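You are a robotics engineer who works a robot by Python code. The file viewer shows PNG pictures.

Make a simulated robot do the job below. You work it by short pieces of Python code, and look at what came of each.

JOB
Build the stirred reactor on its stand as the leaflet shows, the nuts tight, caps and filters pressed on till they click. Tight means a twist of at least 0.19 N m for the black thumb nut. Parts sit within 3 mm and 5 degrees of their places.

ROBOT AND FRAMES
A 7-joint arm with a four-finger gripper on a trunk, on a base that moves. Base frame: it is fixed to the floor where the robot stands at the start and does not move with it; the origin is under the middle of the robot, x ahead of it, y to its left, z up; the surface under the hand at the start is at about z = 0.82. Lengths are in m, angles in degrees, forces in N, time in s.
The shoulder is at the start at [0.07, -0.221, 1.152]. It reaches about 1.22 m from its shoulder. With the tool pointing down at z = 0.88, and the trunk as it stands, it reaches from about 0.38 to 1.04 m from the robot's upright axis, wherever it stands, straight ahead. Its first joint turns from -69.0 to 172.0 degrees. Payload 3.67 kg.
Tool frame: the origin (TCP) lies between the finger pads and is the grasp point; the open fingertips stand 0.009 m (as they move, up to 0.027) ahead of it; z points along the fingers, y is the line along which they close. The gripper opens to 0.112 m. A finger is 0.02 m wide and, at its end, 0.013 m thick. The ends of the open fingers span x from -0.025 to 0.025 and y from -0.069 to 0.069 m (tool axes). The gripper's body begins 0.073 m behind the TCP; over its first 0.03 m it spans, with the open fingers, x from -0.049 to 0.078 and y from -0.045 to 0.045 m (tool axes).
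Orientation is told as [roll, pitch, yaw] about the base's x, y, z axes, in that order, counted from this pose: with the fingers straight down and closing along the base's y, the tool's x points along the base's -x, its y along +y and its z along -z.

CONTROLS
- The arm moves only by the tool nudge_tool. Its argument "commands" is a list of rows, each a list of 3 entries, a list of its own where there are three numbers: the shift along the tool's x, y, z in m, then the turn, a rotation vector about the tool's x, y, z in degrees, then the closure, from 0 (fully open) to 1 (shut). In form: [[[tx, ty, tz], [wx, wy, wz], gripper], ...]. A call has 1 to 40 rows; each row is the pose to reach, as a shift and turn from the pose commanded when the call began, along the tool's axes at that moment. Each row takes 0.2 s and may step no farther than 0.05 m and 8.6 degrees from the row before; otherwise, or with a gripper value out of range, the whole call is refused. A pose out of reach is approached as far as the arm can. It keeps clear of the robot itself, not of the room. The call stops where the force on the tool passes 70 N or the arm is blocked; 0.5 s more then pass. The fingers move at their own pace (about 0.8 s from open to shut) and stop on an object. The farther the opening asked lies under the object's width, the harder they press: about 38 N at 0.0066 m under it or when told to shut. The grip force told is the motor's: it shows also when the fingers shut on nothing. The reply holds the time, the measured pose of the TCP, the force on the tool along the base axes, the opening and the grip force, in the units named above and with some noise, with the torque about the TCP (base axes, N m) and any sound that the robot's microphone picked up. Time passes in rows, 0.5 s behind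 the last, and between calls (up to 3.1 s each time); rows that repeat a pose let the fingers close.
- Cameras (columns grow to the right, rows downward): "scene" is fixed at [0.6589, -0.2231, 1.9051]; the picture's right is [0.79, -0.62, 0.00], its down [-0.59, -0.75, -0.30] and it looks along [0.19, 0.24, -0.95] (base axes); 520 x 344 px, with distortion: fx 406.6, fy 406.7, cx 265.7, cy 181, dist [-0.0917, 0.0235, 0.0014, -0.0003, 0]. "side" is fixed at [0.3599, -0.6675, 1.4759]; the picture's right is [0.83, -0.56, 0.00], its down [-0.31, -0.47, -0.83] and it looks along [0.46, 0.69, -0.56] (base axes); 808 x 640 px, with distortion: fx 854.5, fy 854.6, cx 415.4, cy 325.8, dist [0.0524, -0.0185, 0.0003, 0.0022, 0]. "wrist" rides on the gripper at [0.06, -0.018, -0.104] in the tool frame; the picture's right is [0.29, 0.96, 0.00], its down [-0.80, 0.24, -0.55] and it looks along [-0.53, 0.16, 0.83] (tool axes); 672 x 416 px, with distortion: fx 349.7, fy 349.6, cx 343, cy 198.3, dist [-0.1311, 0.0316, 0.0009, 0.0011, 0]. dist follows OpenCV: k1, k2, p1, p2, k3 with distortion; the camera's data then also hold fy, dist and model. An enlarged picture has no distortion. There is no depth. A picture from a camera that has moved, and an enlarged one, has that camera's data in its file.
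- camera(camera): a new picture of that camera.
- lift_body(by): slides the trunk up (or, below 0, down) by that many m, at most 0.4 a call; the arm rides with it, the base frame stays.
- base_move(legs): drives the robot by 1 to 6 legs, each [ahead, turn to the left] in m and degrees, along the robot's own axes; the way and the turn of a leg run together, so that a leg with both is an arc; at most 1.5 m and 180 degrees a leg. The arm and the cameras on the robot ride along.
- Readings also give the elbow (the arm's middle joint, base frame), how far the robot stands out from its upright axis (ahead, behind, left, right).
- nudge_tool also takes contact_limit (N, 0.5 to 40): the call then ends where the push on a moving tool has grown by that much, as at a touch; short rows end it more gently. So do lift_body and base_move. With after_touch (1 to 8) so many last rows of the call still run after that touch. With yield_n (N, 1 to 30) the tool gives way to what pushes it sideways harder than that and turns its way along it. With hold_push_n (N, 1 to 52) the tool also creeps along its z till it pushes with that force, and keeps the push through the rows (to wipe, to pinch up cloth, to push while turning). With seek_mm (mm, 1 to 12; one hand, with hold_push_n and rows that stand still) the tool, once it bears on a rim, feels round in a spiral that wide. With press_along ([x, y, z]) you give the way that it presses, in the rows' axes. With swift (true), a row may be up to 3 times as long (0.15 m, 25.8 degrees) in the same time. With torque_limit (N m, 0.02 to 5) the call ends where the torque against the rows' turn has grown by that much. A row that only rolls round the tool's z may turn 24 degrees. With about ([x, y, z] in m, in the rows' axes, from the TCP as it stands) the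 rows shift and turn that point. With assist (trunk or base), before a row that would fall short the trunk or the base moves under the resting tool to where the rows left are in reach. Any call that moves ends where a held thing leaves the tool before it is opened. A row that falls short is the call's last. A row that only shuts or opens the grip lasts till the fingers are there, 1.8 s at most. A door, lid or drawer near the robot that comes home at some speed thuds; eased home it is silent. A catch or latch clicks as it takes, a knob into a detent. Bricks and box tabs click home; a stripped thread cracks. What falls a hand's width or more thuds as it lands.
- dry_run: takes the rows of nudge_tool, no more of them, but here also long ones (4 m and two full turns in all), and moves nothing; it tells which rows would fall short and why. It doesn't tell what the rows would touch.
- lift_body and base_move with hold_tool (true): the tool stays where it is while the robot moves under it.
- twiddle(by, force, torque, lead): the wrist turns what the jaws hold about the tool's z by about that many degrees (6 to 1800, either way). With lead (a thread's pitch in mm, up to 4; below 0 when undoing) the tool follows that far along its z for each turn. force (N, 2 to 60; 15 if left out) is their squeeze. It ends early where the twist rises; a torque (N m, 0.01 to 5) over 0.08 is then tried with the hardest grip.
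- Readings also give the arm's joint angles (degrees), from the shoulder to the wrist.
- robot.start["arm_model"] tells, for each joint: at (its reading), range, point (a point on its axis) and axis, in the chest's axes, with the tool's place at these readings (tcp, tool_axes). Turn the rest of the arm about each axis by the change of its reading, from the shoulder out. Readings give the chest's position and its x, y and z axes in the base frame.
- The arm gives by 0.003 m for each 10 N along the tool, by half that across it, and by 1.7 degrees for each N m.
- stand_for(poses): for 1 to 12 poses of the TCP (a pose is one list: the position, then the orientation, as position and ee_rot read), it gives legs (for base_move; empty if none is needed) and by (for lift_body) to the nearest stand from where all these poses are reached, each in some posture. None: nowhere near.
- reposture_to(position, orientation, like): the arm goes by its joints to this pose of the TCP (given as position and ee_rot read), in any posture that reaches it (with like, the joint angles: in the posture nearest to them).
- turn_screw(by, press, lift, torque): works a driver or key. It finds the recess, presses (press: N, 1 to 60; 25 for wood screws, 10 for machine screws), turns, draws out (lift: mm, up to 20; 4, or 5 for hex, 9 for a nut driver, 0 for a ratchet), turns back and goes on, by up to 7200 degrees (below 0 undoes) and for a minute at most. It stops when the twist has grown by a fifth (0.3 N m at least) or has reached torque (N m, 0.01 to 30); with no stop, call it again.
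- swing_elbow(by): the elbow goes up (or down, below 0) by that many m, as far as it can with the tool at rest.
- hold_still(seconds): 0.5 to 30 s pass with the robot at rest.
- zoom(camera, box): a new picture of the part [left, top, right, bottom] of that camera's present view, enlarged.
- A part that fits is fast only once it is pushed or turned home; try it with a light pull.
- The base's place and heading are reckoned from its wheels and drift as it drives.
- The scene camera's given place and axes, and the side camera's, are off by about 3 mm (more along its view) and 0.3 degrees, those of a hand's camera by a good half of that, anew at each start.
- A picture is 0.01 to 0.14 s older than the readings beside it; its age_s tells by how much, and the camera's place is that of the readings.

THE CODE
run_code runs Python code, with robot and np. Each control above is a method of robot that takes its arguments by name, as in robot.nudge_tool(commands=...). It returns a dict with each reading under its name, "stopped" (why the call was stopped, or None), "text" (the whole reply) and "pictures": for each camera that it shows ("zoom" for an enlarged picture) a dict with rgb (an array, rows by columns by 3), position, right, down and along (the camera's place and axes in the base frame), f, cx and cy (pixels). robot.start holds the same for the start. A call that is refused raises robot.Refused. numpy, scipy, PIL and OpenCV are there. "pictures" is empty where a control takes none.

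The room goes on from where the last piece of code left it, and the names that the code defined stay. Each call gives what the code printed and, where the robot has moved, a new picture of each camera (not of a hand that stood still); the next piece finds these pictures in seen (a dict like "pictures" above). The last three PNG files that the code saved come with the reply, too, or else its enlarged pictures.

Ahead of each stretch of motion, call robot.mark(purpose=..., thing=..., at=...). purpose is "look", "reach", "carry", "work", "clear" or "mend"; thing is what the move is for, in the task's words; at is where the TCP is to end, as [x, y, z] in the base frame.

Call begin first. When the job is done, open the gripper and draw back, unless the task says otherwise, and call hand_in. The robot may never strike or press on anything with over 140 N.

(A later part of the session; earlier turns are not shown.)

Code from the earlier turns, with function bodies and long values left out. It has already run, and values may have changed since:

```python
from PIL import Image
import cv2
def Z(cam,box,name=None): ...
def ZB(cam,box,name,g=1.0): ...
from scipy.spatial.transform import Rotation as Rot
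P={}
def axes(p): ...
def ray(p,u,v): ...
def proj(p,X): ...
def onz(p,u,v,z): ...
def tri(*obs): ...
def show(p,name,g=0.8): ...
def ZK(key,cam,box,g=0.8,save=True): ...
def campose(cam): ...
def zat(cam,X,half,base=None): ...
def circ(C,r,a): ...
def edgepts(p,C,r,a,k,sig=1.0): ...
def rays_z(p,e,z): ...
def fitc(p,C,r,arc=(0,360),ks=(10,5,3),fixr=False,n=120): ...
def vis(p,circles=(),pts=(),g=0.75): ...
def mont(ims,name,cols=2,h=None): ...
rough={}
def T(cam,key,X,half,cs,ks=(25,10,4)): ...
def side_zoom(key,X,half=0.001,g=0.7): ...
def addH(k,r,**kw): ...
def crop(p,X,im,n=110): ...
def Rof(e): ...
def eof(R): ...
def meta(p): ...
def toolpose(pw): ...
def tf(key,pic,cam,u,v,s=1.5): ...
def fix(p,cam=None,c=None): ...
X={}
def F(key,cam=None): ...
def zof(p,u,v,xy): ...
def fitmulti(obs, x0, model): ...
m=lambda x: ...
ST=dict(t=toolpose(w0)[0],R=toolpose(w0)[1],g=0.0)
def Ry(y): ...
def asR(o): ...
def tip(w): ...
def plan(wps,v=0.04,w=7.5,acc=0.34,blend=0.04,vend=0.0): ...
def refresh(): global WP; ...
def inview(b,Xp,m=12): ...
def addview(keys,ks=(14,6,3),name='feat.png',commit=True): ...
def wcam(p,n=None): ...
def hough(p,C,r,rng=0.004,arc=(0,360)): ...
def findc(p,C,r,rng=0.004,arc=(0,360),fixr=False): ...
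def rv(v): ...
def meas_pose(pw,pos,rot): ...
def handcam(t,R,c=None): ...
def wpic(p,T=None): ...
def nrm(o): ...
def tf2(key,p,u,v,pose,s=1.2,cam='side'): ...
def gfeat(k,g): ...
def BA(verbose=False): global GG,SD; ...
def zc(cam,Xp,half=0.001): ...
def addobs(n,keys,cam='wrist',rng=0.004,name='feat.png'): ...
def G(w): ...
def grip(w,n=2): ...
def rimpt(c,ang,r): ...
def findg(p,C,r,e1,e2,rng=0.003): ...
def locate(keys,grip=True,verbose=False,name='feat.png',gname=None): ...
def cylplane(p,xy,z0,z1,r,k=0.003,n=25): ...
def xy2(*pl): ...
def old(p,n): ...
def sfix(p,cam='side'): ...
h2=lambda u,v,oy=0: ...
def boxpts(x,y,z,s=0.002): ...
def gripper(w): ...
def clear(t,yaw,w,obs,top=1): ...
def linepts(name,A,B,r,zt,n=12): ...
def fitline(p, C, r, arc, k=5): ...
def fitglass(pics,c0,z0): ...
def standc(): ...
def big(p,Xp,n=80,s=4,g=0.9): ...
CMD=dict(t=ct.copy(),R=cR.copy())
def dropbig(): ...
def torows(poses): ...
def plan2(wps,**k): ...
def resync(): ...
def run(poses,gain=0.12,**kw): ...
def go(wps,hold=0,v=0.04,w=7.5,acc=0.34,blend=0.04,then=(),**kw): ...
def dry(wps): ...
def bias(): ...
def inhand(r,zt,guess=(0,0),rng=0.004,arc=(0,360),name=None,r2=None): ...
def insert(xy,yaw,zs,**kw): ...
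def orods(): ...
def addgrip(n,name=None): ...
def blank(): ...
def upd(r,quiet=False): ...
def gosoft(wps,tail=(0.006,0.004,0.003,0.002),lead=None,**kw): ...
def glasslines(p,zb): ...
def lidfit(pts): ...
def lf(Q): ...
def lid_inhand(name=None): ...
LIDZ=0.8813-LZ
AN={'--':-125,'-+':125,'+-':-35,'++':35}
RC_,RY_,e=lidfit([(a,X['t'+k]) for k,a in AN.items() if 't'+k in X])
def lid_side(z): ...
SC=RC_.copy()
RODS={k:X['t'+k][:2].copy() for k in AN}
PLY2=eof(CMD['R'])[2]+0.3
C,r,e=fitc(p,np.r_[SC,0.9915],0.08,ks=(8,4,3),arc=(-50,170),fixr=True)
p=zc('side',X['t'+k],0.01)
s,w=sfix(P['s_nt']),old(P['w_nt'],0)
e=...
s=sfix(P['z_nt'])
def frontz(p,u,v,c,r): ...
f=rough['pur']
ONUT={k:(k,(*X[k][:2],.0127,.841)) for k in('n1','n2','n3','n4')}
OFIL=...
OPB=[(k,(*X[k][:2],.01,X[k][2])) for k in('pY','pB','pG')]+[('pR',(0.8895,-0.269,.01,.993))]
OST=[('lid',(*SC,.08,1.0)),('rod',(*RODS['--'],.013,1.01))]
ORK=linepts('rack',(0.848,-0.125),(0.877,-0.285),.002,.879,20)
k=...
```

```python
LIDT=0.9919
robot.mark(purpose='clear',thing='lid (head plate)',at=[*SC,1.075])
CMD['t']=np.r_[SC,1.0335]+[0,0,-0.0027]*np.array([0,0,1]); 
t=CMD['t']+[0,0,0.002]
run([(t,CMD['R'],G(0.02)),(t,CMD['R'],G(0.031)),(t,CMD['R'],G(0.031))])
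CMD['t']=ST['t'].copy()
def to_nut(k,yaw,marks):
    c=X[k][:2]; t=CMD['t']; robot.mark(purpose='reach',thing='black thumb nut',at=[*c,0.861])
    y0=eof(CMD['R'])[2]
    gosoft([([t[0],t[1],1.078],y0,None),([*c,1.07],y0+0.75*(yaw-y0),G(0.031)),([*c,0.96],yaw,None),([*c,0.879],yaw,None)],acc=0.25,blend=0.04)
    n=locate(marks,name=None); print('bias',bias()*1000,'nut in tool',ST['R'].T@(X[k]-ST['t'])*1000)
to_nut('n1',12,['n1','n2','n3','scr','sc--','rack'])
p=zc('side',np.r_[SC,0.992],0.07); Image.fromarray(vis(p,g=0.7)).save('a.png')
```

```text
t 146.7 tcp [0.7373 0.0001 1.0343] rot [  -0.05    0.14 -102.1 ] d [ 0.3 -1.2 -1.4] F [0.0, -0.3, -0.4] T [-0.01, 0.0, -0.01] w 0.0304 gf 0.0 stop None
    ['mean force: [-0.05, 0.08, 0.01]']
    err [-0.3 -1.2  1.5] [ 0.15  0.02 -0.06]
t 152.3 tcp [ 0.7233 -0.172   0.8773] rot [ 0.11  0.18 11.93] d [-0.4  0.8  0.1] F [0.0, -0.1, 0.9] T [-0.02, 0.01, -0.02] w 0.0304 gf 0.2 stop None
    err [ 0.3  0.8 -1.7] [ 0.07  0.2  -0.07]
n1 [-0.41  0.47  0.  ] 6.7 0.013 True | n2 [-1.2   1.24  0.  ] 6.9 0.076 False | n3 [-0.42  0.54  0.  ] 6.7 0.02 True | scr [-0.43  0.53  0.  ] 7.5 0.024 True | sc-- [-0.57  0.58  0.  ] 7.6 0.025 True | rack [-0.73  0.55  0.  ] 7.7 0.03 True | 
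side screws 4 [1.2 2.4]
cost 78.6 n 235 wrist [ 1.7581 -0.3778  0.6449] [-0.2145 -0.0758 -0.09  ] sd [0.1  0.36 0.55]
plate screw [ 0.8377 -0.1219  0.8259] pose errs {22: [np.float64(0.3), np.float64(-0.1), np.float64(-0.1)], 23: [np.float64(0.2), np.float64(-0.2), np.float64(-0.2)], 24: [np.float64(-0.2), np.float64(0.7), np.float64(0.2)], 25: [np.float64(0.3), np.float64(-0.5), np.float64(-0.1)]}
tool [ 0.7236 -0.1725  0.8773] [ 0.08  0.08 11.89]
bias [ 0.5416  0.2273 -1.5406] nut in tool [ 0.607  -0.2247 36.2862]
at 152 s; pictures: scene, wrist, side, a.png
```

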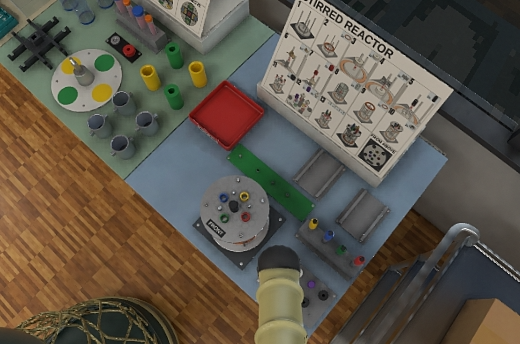

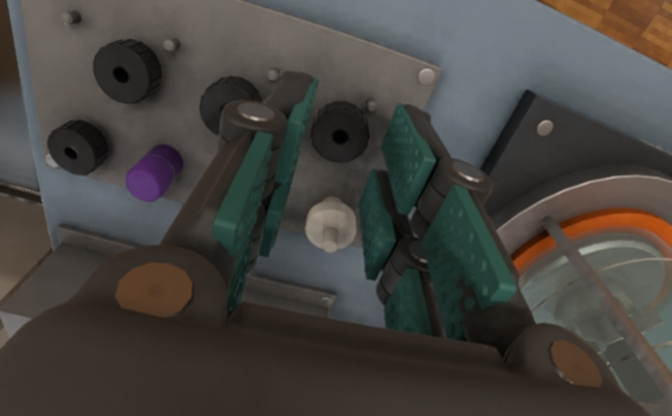

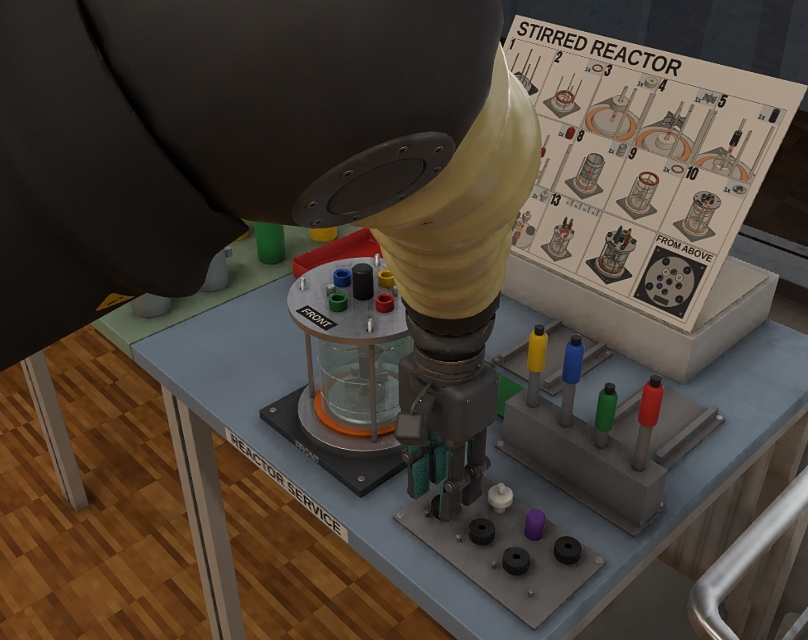

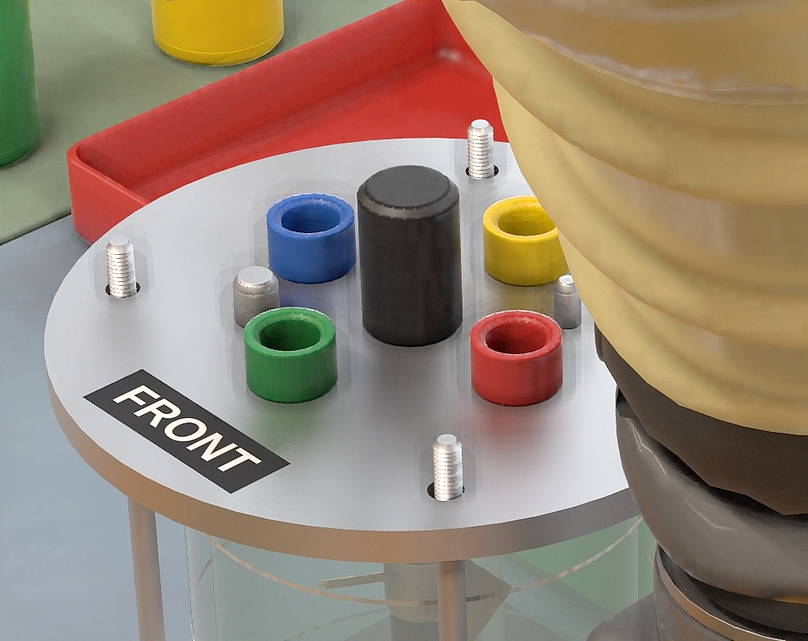

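```python
print(ST['r']['elbow'],ST['r']['joint angles'])
def nut_inhand(zt,name=None):
    C0=ST['t']+ST['R']@[0,0,zt]; p=zc('wrist',C0,0.016); C,r,e=findc(p,C0,0.00335,0.004)
    # the V of the fingers centres the nut, so its place in the picture gives its height
    o,d=ray(p,*proj(p,C)[0]); oo=ST['R'].T@(o-ST['t']); dd=ST['R'].T@d; s=-np.dot(oo[:2],dd[:2])/np.dot(dd[:2],dd[:2]); Q=oo+s*dd
    print('nut top in tool',np.round(Q*1000,2),'hole',round(r*2000,2),round(e,3))
    if name: Image.fromarray(vis(p,[(C,r)],g=0.6)).save(name)
    return Q[2]
def take_nut(k,yaw):
    CMD['t']=CMD['t']+0.8*bias()
    go([([*X[k][:2],0.8612],yaw,None)],v=0.007,acc=0.6,then=[G(0.0165)]*2)
    return nut_inhand(0.020)
def to_rod(rk,yaw,zt,marks):
    c=RODS[rk]; t=CMD['t']; y0=eof(CMD['R'])[2]; zh=1.0042+zt+0.016+0.006
    robot.mark(purpose='carry',thing='black thumb nut',at=[*c,zh-0.008])
    gosoft([([t[0],t[1],0.93],y0,None),([t[0],t[1],1.085],y0+0.4*(yaw-y0),None),([*c,1.085],yaw,None),([*c,zh],yaw,None)],acc=0.25,blend=0.04)
    n=locate(marks,name=None); print('bias',bias()*1000,'off',(ST['t']+ST['R']@[0,0,zt+0.016]-np.r_[c,1.0042])*1000)
    p=zc('side',np.r_[c,1.012],0.01); Image.fromarray(vis(p,g=0.6)).save('a.png')
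zt=take_nut('n1',12)
if 0.018<ST['w']<0.026: to_rod('--',12,zt,['t+-','t++','t-+','n2','n3','n4','scr','rack','pY','pB'])
```

```text
[0.4693, -0.4368, 1.4111] [126.4, 26.7, 31.6, 106.5, -61.2, -47.7, 39.3]
t 154.3 tcp [ 0.7235 -0.1729  0.8606] rot [ 0.12  0.2  11.85] d [-1.5 -0.8  1.1] F [-0.2, -0.1, 0.1] T [0.0, 0.01, 0.03] w 0.0221 gf 28.9 stop None
    ['mean force: [0.29, 0.45, 0.9]']
    err [ 0.6 -0.1 -0.6] [ 0.08  0.22 -0.15]
nut top in tool [ 0.01  0.04 20.88] hole 6.74 0.018
t 158.2 tcp [ 0.7092 -0.0582  1.0476] rot [ 0.12  0.15 11.88] d [ 0.9 -0.3 -2.1] F [0.0, 0.2, -0.1] T [-0.02, 0.0, 0.01] w 0.0221 gf 22.6 stop None
    err [-0.9  0.7  0.5] [ 0.08  0.17 -0.12]
t+- [-0.6   0.48  0.  ] 4.0 0.004 True | t++ [-0.29 -4.72  0.  ] 3.9 0.136 False | t-+ [-1.15 -5.5   0.  ] 3.7 0.086 False | n4 [-0.5   0.76  0.  ] 6.6 0.047 True | rack [-0.63  0.72  0.  ] 7.5 0.048 True | pY [-6.46  2.06  0.  ] 10.3 0.166 False | pB [-0.29  0.84  0.  ] 9.8 0.052 False | 
side screws 4 [6.5 1.4]
cost 80.6 n 242 wrist [ 1.777  -0.3663  0.621 ] [-0.2078 -0.0854 -0.0894] sd [0.1  0.36 0.55]
plate screw [ 0.8376 -0.1218  0.8259] pose errs {23: [np.float64(0.2), np.float64(-0.1), np.float64(-0.1)], 24: [np.float64(-0.2), np.float64(0.7), np.float64(0.2)], 25: [np.float64(0.2), np.float64(-0.4), np.float64(-0.1)], 26: [np.float64(0.6), np.float64(-0.6), np.float64(-0.1)]}
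tool [ 0.7098 -0.0588  1.0475] [ 0.12  0.15 11.87]
bias [-0.2587 -0.021   0.3742] off [-0.4784  0.1189  6.4334]
at 158 s; pictures: scene, wrist, side, a.png
```

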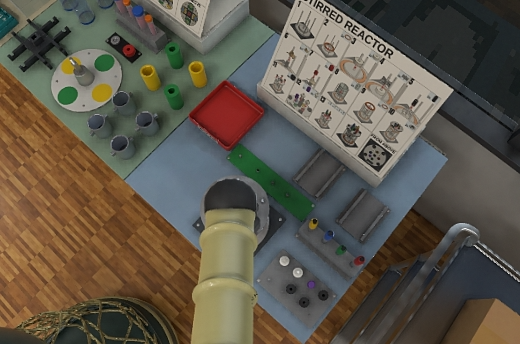

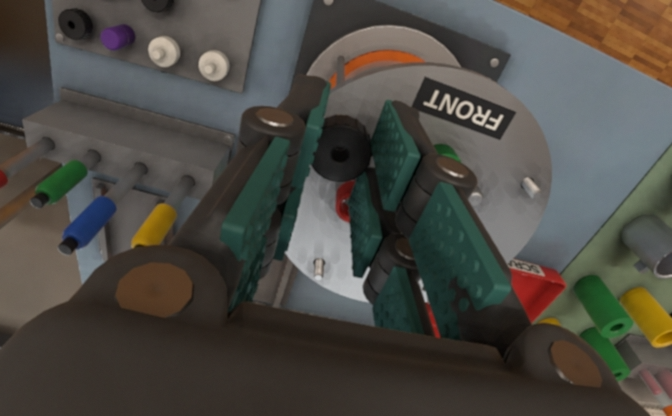

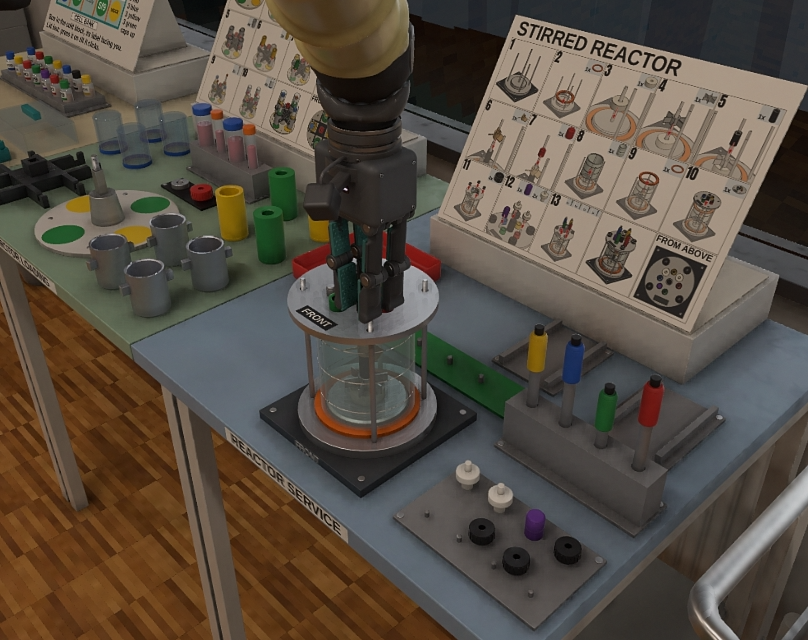

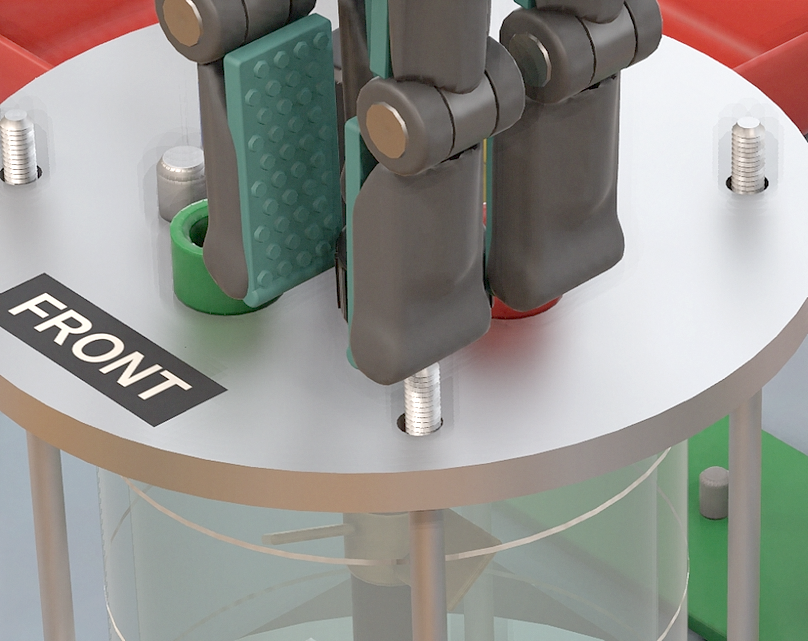

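```python
CMD['t']=CMD['t']+0.8*bias()
r=insert(RODS['--'],12,[1.045,1.043,1.041,1.039,1.037,1.035,1.033],contact_limit=4)
n=locate(['t+-','n4','rack'],name=None); z2=nut_inhand(zt); print('nut bottom z',ST['t'][2]-z2-0.016,(ST['t'][:2]-RODS['--'])*1000)
p=zc('side',np.r_[RODS['--'],1.005],0.01); Image.fromarray(vis(p,g=0.6)).save('a.png')
```

```text
t 159.9 tcp [ 0.7097 -0.0597  1.034 ] rot [ 0.09  0.17 11.83] d [-0.2  0.2 -0.3] F [-0.3, -0.4, -0.6] T [-0.03, 0.0, 0.01] w 0.0221 gf 22.4 stop None
    err [-0.4 -0.8  1. ] [ 0.05  0.18 -0.17]
t+- [ 0.05 -0.14  0.  ] 4.0 0.008 True | n4 [-0.28 -0.86  0.  ] 6.6 0.043 True | rack [-0.29 -0.48 -0.  ] 7.5 0.044 True | 
side screws 4 [2.3 2. ]
cost 82.3 n 249 wrist [ 1.7744 -0.3876  0.6325] [-0.2166 -0.0856 -0.0889] sd [0.1  0.36 0.55]
plate screw [ 0.8376 -0.1219  0.8259] pose errs {24: [np.float64(-0.2), np.float64(0.7), np.float64(0.2)], 25: [np.float64(0.2), np.float64(-0.5), np.float64(-0.1)], 26: [np.float64(0.5), np.float64(-0.7), np.float64(0.0)], 27: [np.float64(0.5), np.float64(0.2), np.float64(-0.5)]}
tool [ 0.7102 -0.0595  1.0336] [ 0.11  0.16 11.84]
nut top in tool [ 0.01  0.02 20.81] hole 6.77 0.017
nut bottom z 0.996762415843973 [ 0.0064 -0.5795]
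at 160 s; pictures: scene, wrist, side, a.png
```

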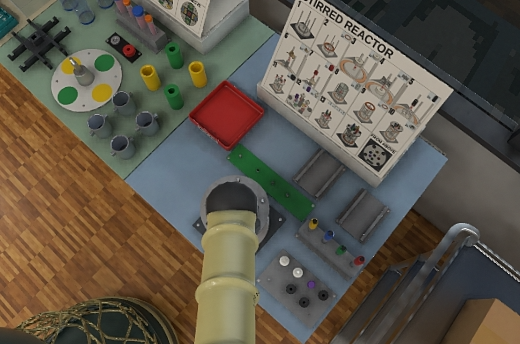

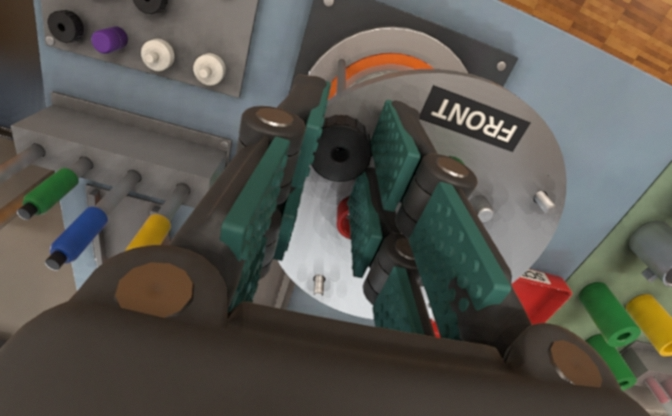

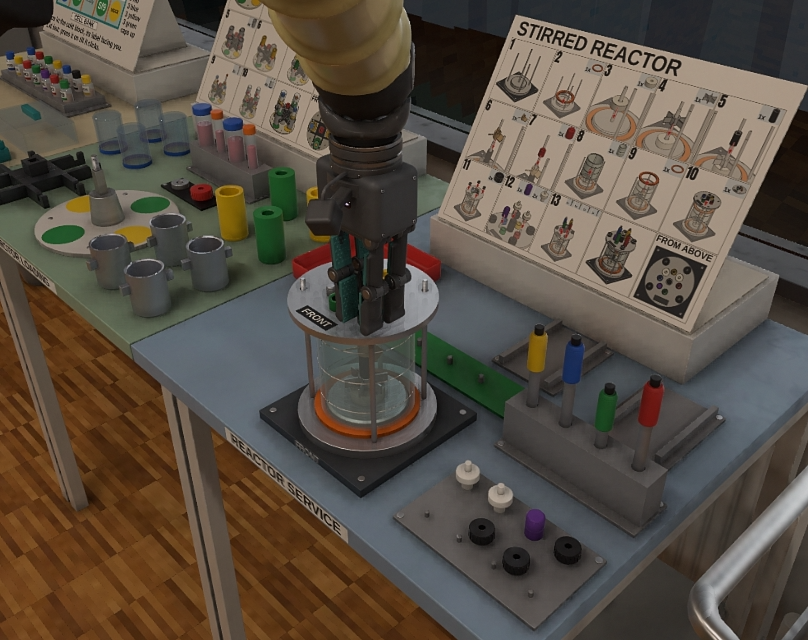

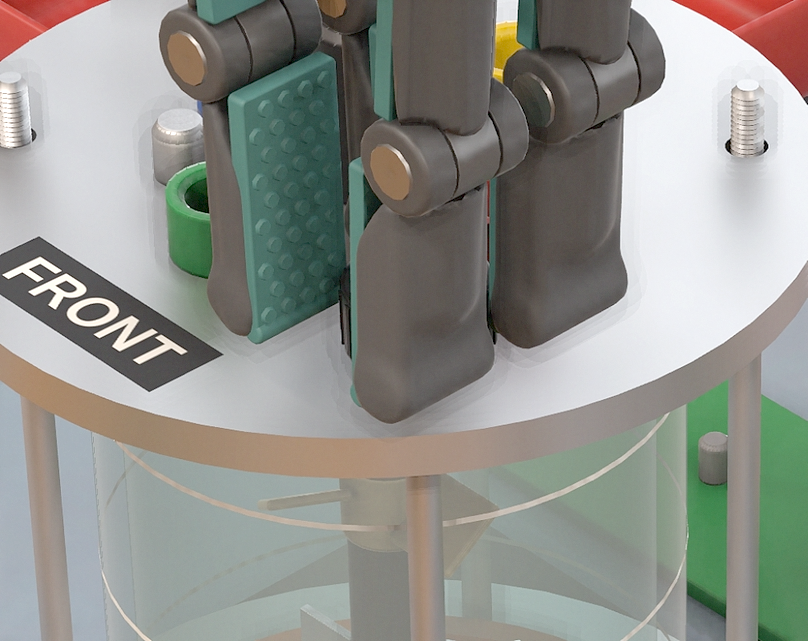

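```python
CMD['t']=CMD['t']+0.8*bias()
r=insert(RODS['--'],12,[1.0325,1.0315,1.0305,1.0295,1.0285,1.0275],contact_limit=4)
n=locate(['t+-','n4','rack'],name=None); z2=nut_inhand(zt); print('nut bottom z',ST['t'][2]-z2-0.016,(ST['t'][:2]-RODS['--'])*1000)
p=zc('side',np.r_[RODS['--'],1.005],0.01); Image.fromarray(vis(p,g=0.6)).save('a.png')
```

```text
t 161.1 tcp [ 0.7102 -0.0598  1.0316] rot [ 0.09  0.19 11.78] d [ 2.9 -0.1 -0.6] F [2.4, -1.0, 0.6] T [-0.1, -0.03, -0.03] w 0.0221 gf 23.1 stop stopped in row 4: the force on the tool changed by as much as was asked; the commanded pose now lies on the row's line, as far along as the tool got
    ["stopped in row 4: the force on the tool changed by as much as was asked; the commanded pose now lies on the row's line, as far along as the tool got"]
t+- [ 0.38 -0.69  0.  ] 4.0 0.006 True | n4 [-0.33 -0.89  0.  ] 6.6 0.045 True | rack [-0.25 -0.77  0.  ] 7.5 0.043 True | 
side screws 4 [-4.   1.2]
cost 85.4 n 256 wrist [ 1.7876 -0.4039  0.6593] [-0.2234 -0.0886 -0.0965] sd [0.1  0.36 0.55]
plate screw [ 0.8376 -0.122   0.8258] pose errs {25: [np.float64(0.2), np.float64(-0.5), np.float64(-0.0)], 26: [np.float64(0.5), np.float64(-0.8), np.float64(0.1)], 27: [np.float64(0.5), np.float64(0.1), np.float64(-0.4)], 28: [np.float64(-0.1), np.float64(0.6), np.float64(-0.4)]}
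tool [ 0.7102 -0.0591  1.0312] [ 0.07  0.11 11.82]
nut top in tool [-0.01 -0.03 20.88] hole 6.74 0.022
nut bottom z 0.9943132377803796 [ 0.0376 -0.2676]
at 161 s; pictures: scene, wrist, side, a.png
```

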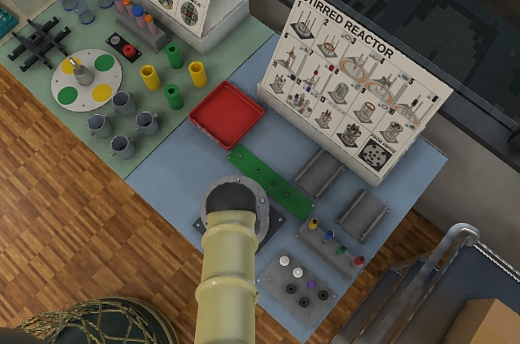

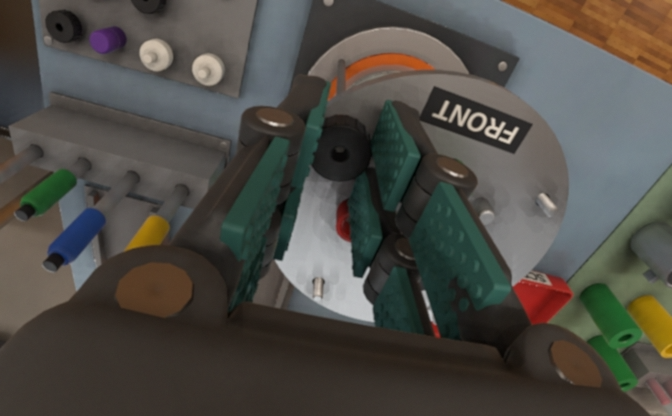

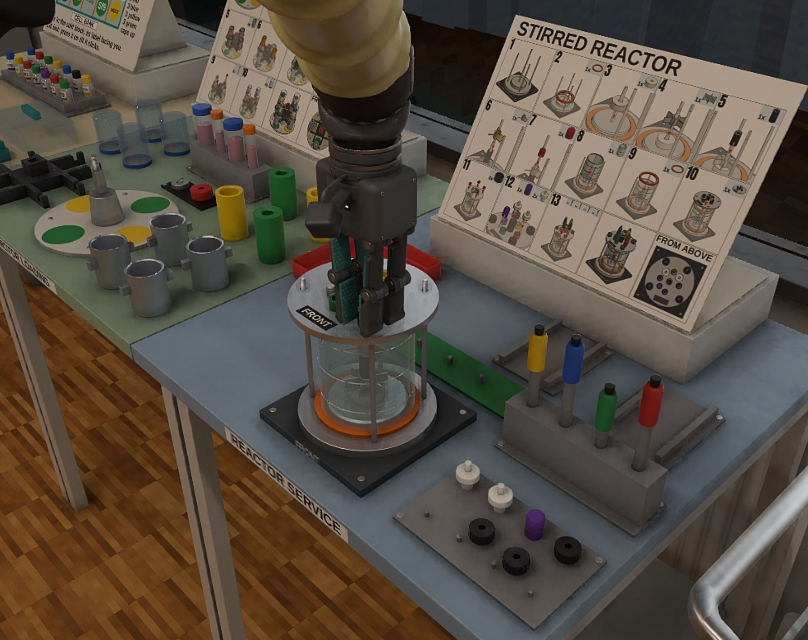

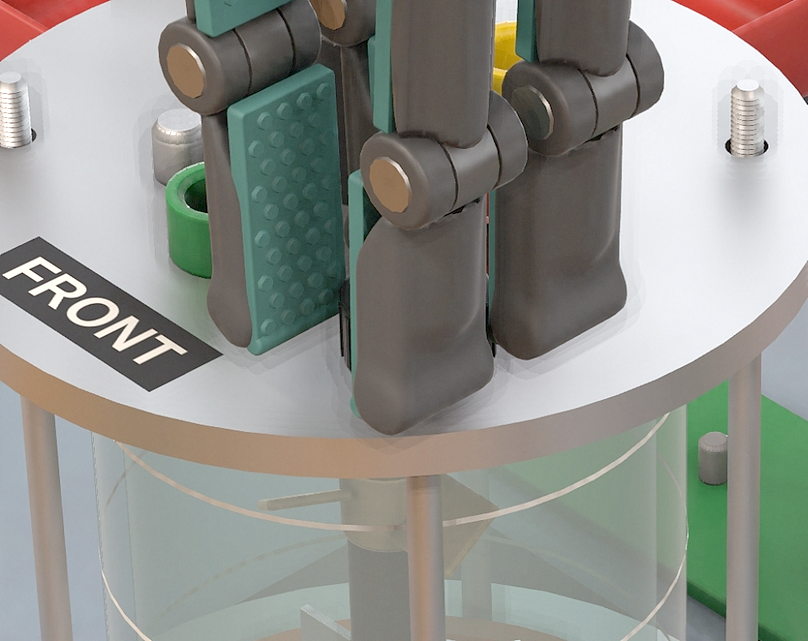

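```python
robot.mark(purpose='work',thing='black thumb nut',at=[*RODS['--'],1.0323])
t=CMD['t'].copy(); t1=t+[0,0,0.0012]
run([(t,CMD['R'],G(0.028)),(t1,CMD['R'],G(0.028)),(t1,CMD['R'],G(0.028))])
n=locate(['t+-','n4','rack'],name=None)
def nut_top(rk,z0):
    C0=np.r_[RODS[rk],z0]; p=zc('wrist',C0,0.016); C,r,e=findc(p,C0,0.00335,0.003); u=proj(p,C)[0]
    z=zof(p,u[0],u[1],RODS[rk]); o,d=ray(p,*u); Q=o+d*(z-o[2])/d[2]
    print('nut top z',round(z,5),'lateral',np.round((Q[:2]-RODS[rk])*1000,2),'e',round(e,3),'tips',round(ST['t'][2]-tip(ST['w']),4)); return p
p=nut_top('--',1.0103); Image.fromarray(vis(p,g=0.5)).save('a.png'); print(ST['r']['text'])
```

```text
t 162.1 tcp [ 0.709  -0.0586  1.0318] rot [ 0.14  0.13 11.81] d [-0.1  0.2 -0.6] F [-0.2, -0.4, 0.5] T [0.01, -0.01, -0.02] w 0.027 gf 0.0 stop None
    err [-0.9  1.2 -1. ] [ 0.11  0.16 -0.19]
t+- [-0.77  0.33  0.  ] 3.9 0.004 True | n4 [-1.02  0.83  0.  ] 6.6 0.043 True | rack [-0.96  0.38  0.  ] 7.3 0.052 True | 
side screws 4 [ 4.7 -1. ]
cost 87.8 n 263 wrist [ 1.8068 -0.4017  0.6572] [-0.2223 -0.0977 -0.0982] sd [0.1  0.36 0.55]
plate screw [ 0.8376 -0.122   0.8258] pose errs {26: [np.float64(0.5), np.float64(-0.7), np.float64(0.0)], 27: [np.float64(0.4), np.float64(0.2), np.float64(-0.4)], 28: [np.float64(-0.1), np.float64(0.7), np.float64(-0.4)], 29: [np.float64(0.5), np.float64(-0.4), np.float64(0.2)]}
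tool [ 0.7095 -0.059   1.032 ] [ 0.11  0.11 11.84]
nut top z 1.01006 lateral [ 0.08 -0.16] e 0.022 tips 1.0052
time: 162.1
position: [0.709, -0.0587, 1.0321]
ee_rot: [0.1, 0.2, 11.8]
contact_force: [-0.2, -0.4, 0.5]
ft_torque: [0.01, -0.01, -0.02]
width: 0.027
grip_force: 0.0
joint angles: [135.5, 20.3, 40.8, 105.0, -49.2, -58.1, 41.5]
elbow: [0.4369, -0.3773, 1.4892]
joints allow a turn about the tool's z of: [180.0, -230.0]
trunk travel left (down, up): [-0.601, 0.239]
robot x, y, heading: [0.0018, 0.0009, 0.1]
stands out: [0.776, 0.28, 0.3, 0.469]
chest position: [-0.0, 0.0006, 1.1524]
chest axes: [[1.0, 0.0, -0.0002], [0.0, 1.0, 0.0003], [0.0002, -0.0003, 1.0]]
at 162 s; pictures: scene, wrist, side, a.png
```

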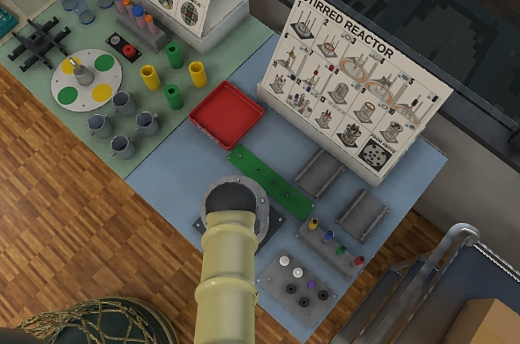

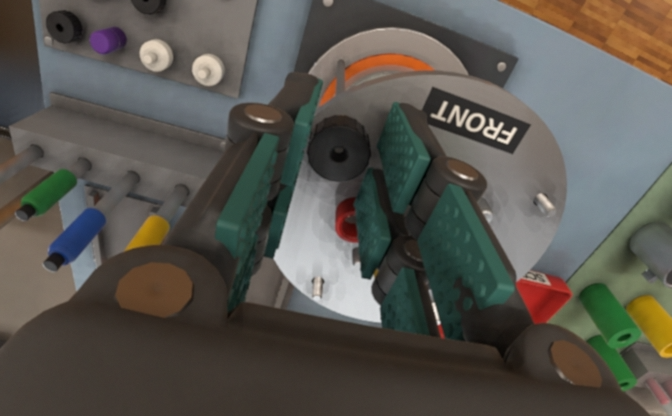

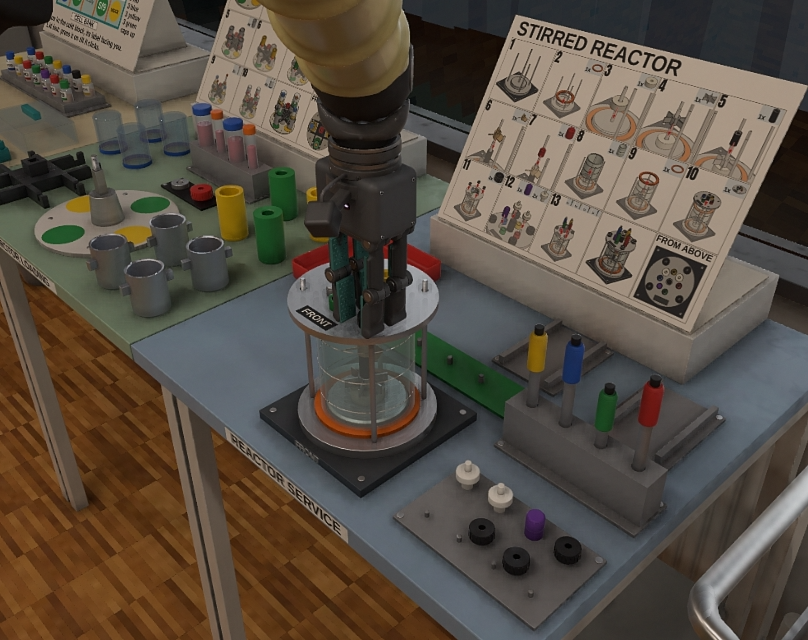

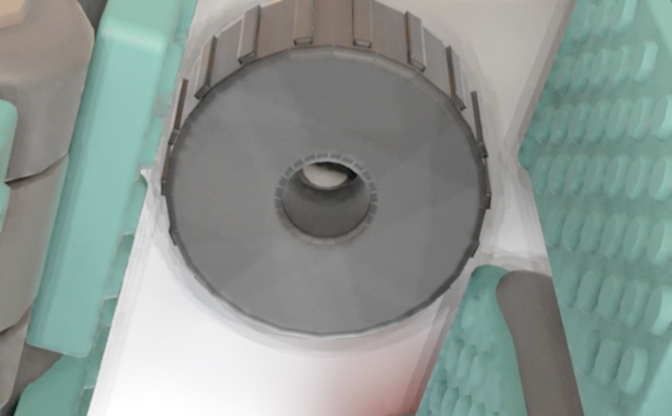

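```python
def tw(**k):
    r=robot.twiddle(**k); upd(r); CMD['t']=CMD['t'].copy(); 
    dy=(eof(ST['R'])[2]-eof(CMD['R'])[2]); 
    if abs(dy)>0.8: CMD['R']=Rot.from_euler('z',dy,degrees=True).as_matrix()@CMD['R']
    ST['g']=G(ST['w']); return r
r=tw(by=360,force=15,torque=0.27,lead=0.05)
n=locate(['t+-','t-+','t++','n4','n2','n3','rack'],name=None)
p=nut_top('--',1.009); Image.fromarray(vis(p,g=0.5)).save('a.png')
```

```text
t 196.0 tcp [ 0.7095 -0.0587  1.0318] rot [ 0.16 -0.03 11.2 ] d [ 0.1 -1.  -0.6] F [0.4, 0.3, -0.7] T [-0.01, 0.0, 0.0] w 0.0527 gf 0.0 stop None
    ['mean force: [0.2, 0.3, -0.36]', 'fingers rolled: 360.0', 'strokes: 4']
t+- [-0.49 -0.28  0.  ] 3.9 0.006 True | t-+ [-0.39 -3.92  0.  ] 3.8 0.107 False | t++ [ 0.45 -1.52  0.  ] 3.5 0.104 False | n4 [-0.49  0.41  0.  ] 6.6 0.04 True | rack [0.72 3.58 0.  ] 7.5 0.137 False | 
side screws 3 [-0.5 -2.8]
cost 88.5 n 268 wrist [ 1.814  -0.3971  0.6567] [-0.2211 -0.1002 -0.1004] sd [0.09 0.36 0.55]
plate screw [ 0.8375 -0.122   0.8258] pose errs {27: [np.float64(0.4), np.float64(0.2), np.float64(-0.4)], 28: [np.float64(-0.1), np.float64(0.7), np.float64(-0.4)], 29: [np.float64(0.5), np.float64(-0.4), np.float64(0.2)], 30: [np.float64(0.0), np.float64(0.1), np.float64(0.4)]}
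tool [ 0.7095 -0.0587  1.0322] [ 0.12 -0.05 11.22]
nut top z 1.00864 lateral [ 0.11 -0.23] e 0.022 tips 1.0065
at 196 s; pictures: scene, wrist, side, a.png
```

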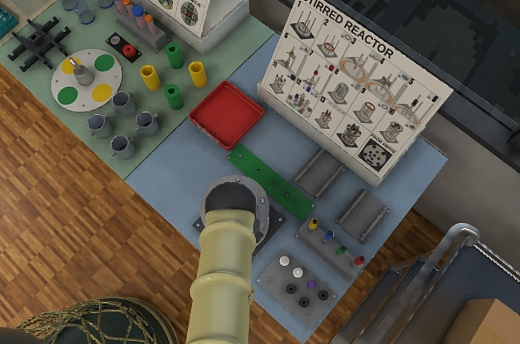

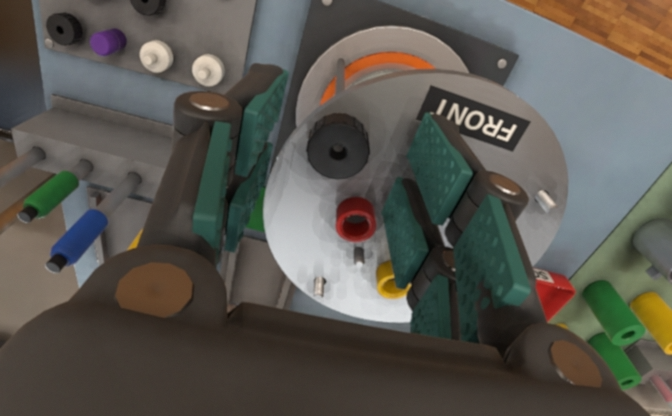

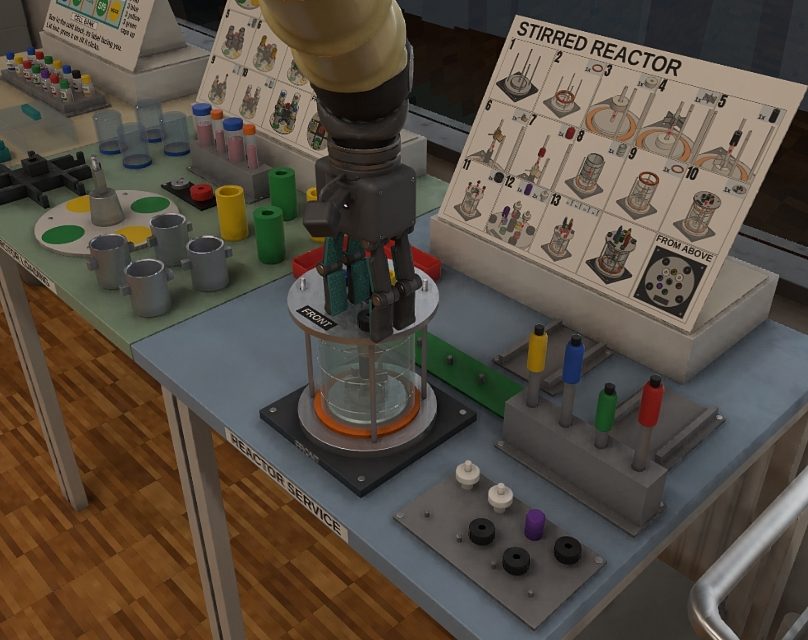

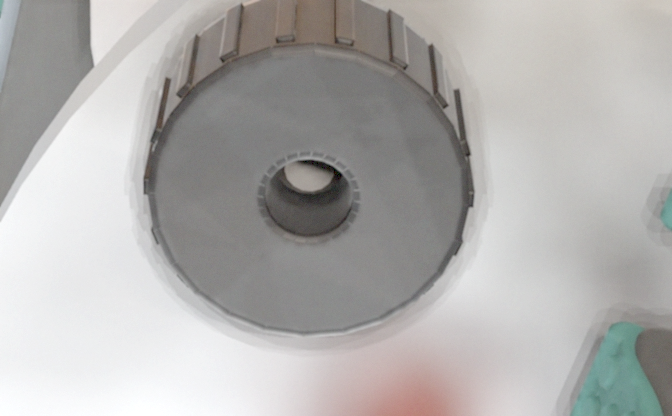

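```python
r=tw(by=720,force=15,torque=0.27,lead=0.05); print(r['text'])
n=locate(['t+-','n4'],name=None)
p=nut_top('--',1.008); Image.fromarray(vis(p,g=0.5)).save('a.png')
p=zc('side',np.r_[RODS['--'],1.0],0.01); Image.fromarray(vis(p,g=0.6)).save('b.png')
```

```text
t 251.6 tcp [ 0.7101 -0.0585  1.0301] rot [-0.7   0.17 10.  ] d [-0.2 -0.2  0.4] F [-0.5, -0.2, 0.2] T [-0.03, -0.04, -0.02] w 0.0527 gf 0.1 stop None
    ['mean force: [0.09, -0.04, -0.31]', 'fingers rolled: 720.0', 'strokes: 6']
time: 251.6
position: [0.7102, -0.0584, 1.0299]
ee_rot: [-0.7, 0.2, 10.0]
contact_force: [-0.5, -0.2, 0.2]
mean force: [0.09, -0.04, -0.31]
ft_torque: [-0.03, -0.04, -0.02]
width: 0.0527
grip_force: 0.1
joint angles: [141.6, 11.1, 30.0, 104.8, -35.9, -50.6, 33.6]
elbow: [0.4137, -0.3033, 1.5376]
trunk travel left (down, up): [-0.603, 0.237]
robot x, y, heading: [0.0018, 0.0009, 0.1]
stands out: [0.78, 0.28, 0.3, 0.387]
chest position: [0.0006, -0.0015, 1.1536]
chest axes: [[1.0, 0.0, -0.0003], [0.0, 1.0, 0.0005], [0.0003, -0.0005, 1.0]]
fingers rolled: 720.0
strokes: 6
t+- [-0.43 -0.56  0.  ] 4.0 0.008 True | n4 [-0.29 -0.46  0.  ] 6.6 0.045 True | 
side screws 4 [-0.1 -2.5]
cost 89.2 n 274 wrist [ 1.8083 -0.3963  0.6521] [-0.224  -0.098  -0.1001] sd [0.09 0.36 0.55]
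plate screw [ 0.8375 -0.122   0.8258] pose errs {28: [np.float64(-0.1), np.float64(0.6), np.float64(-0.4)], 29: [np.float64(0.5), np.float64(-0.5), np.float64(0.2)], 30: [np.float64(0.0), np.float64(0.0), np.float64(0.3)], 31: [np.float64(0.2), np.float64(0.4), np.float64(0.2)]}
tool [ 0.7103 -0.0581  1.0303] [-0.69  0.17 10.01]
nut top z 1.00675 lateral [ 0.09 -0.2 ] e 0.026 tips 1.0046
at 252 s; pictures: scene, wrist, side, a.png, b.png
```

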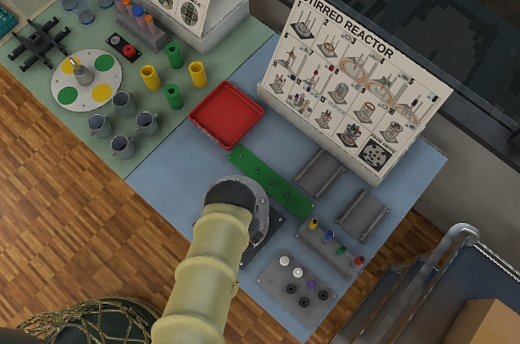

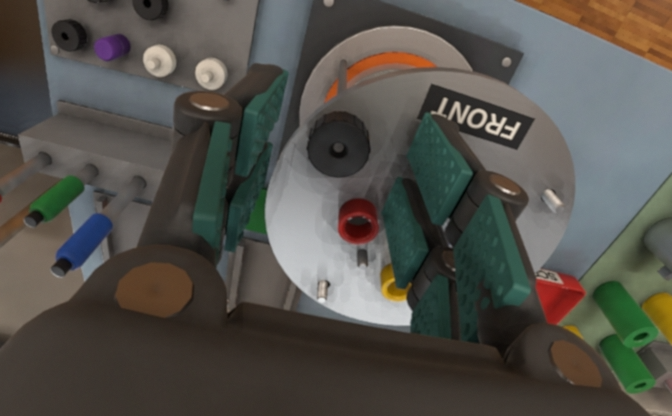

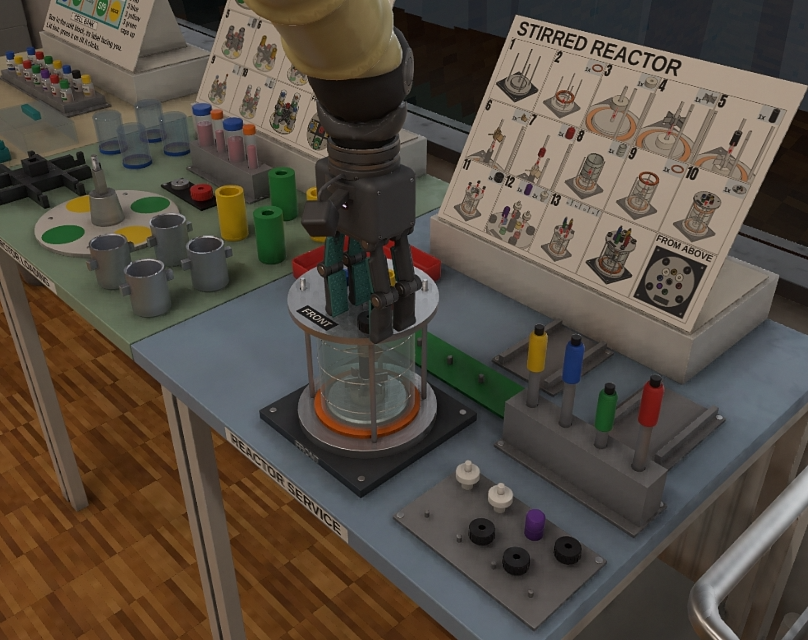

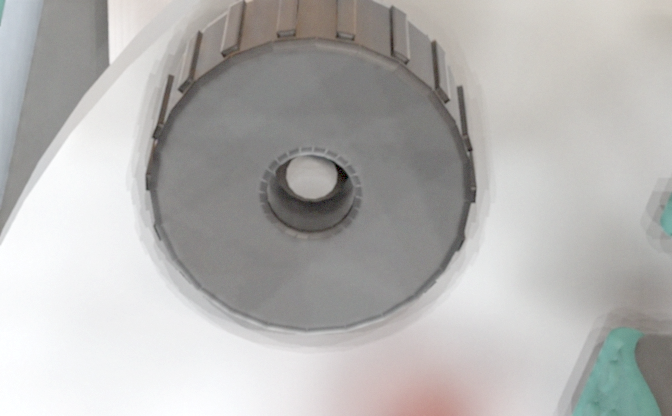

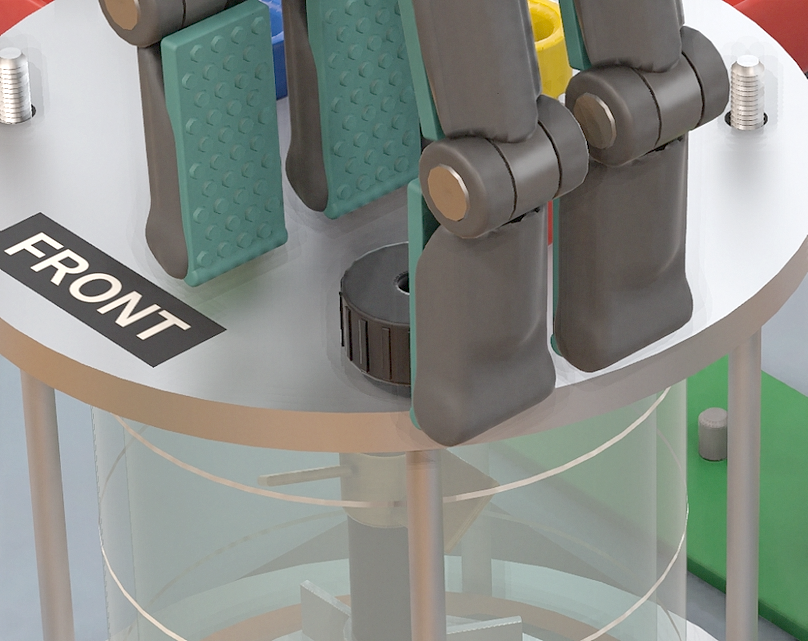

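```python
c=np.r_[RODS['--'],0.996]; p=zc('side',c,0.01)
im=vis(p,[(np.r_[RODS['--'],z],r) for z,r in((1.0077,.012),(0.9957,.012))],g=0.5)
Image.fromarray(cv2.resize(crop(p,c,im,110),None,fx=4,fy=4,interpolation=cv2.INTER_CUBIC)).save('a.png')
for z in(1.0067,1.0077):
    print(z,fitc(p,np.r_[RODS['--'],z],0.012,arc=(60,190),ks=(6,3),fixr=True))
pw=zc('wrist',np.r_[RODS['--'],1.007],0.016)
for z in(1.0067,1.0077): print(z,fitc(pw,np.r_[RODS['--'],z],0.012,ks=(8,4,3)),RODS['--'])
p=zc('side',np.r_[SC,0.992],0.07); C,r,e=fitc(p,np.r_[SC,0.9917],0.08,ks=(8,4,3),arc=(-50,230),fixr=True); print('lid',(C[:2]-SC)*1000,e)
```

```text
1.0067 (array([ 0.71  , -0.0579,  1.0067]), 0.012, np.float64(0.12507097647550952))
1.0077 (array([ 0.7093, -0.0592,  1.0077]), 0.012, np.float64(0.11624883419337084))
1.0067 (array([ 0.7101, -0.0587,  1.0067]), np.float64(0.012317311441339792), np.float64(0.0716433802669704)) [ 0.7102 -0.0589]
1.0077 (array([ 0.7097, -0.059 ,  1.0077]), np.float64(0.012177931511427438), np.float64(0.06208541900025802)) [ 0.7102 -0.0589]
lid [0.1139 0.5255] 0.10178239226736607
at 252 s; pictures: a.png
```

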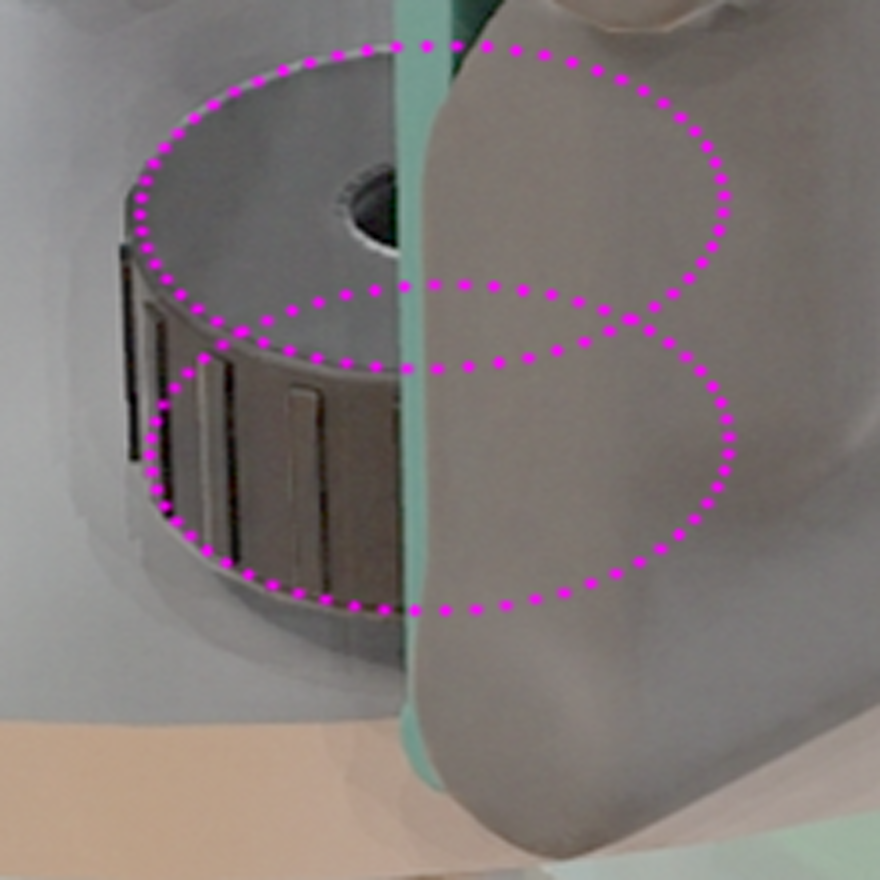

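```python
CMD['t']=ST['t'].copy(); CMD['R']=ST['R'].copy(); c=RODS['--']
go([([*c,1.031],35,G(0.034)),([*c,1.0288],60,G(0.030))],w=8,acc=0.6,blend=0.001,then=[G(0.016)]*2)
def roll(y1,step,**kw):
    y0=eof(CMD['R'])[2]; d=(y1-y0); n=max(1,int(np.ceil(abs(d)/step)))
    rows=[[[0,0,0],[0,0,float(-d*(i+1)/n)],ST['g']] for i in range(n)]
    r=robot.nudge_tool(commands=rows,**kw); upd(r)
    if r['stopped']: d=((eof(ST['R'])[2]-y0+180)%360-180) if abs(d)<170 else -((y0-eof(ST['R'])[2])%360)
    CMD['R']=CMD['R']@rv(np.radians([0,0,-d])); return r
r=roll(12,3,torque_limit=0.25); blank()
```

```text
t 254.5 tcp [ 0.7095 -0.058   1.0286] rot [-0.09  0.07 59.78] d [-0.2 -0.  -0.7] F [2.2, -1.4, 0.7] T [-0.04, -0.05, -0.02] w 0.0226 gf 36.9 stop None
    ['mean force: [1.62, -0.73, 0.49]']
    err [-0.6  0.9 -0.2] [-0.1  -0.05 -0.22]
t 258.0 tcp [ 0.7112 -0.0583  1.0282] rot [ 0.06  0.07 12.45] d [-0.2  2.1  1.4] F [3.4, -3.6, 0.5] T [0.01, -0.02, 0.1] w 0.0226 gf 36.3 stop None
at 258 s; pictures: scene, wrist, side, none.png
```

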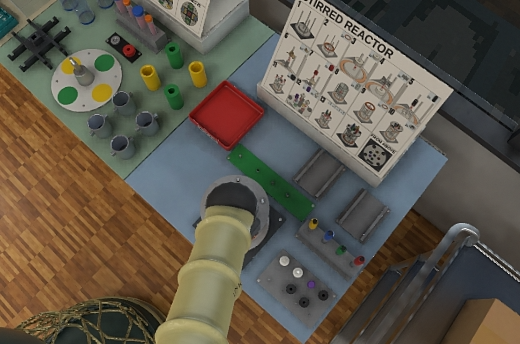

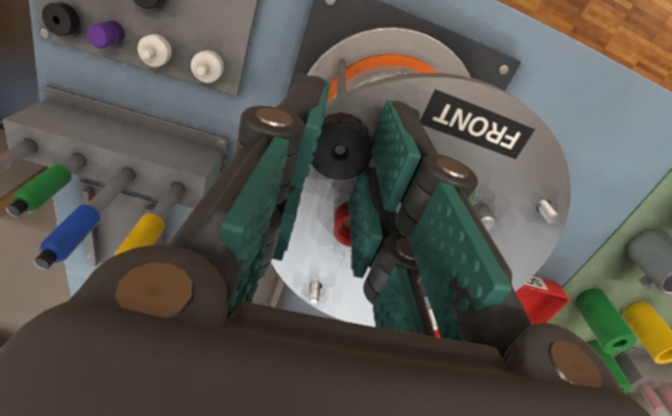

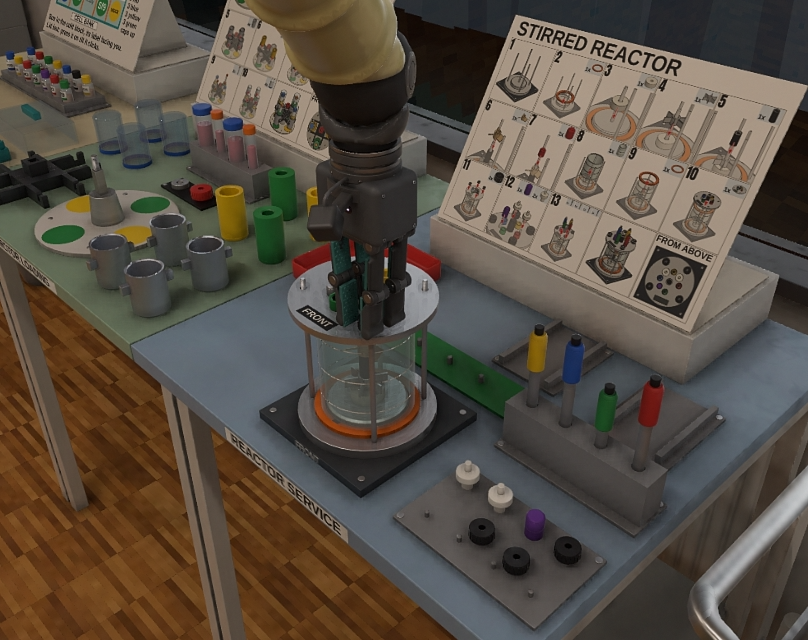

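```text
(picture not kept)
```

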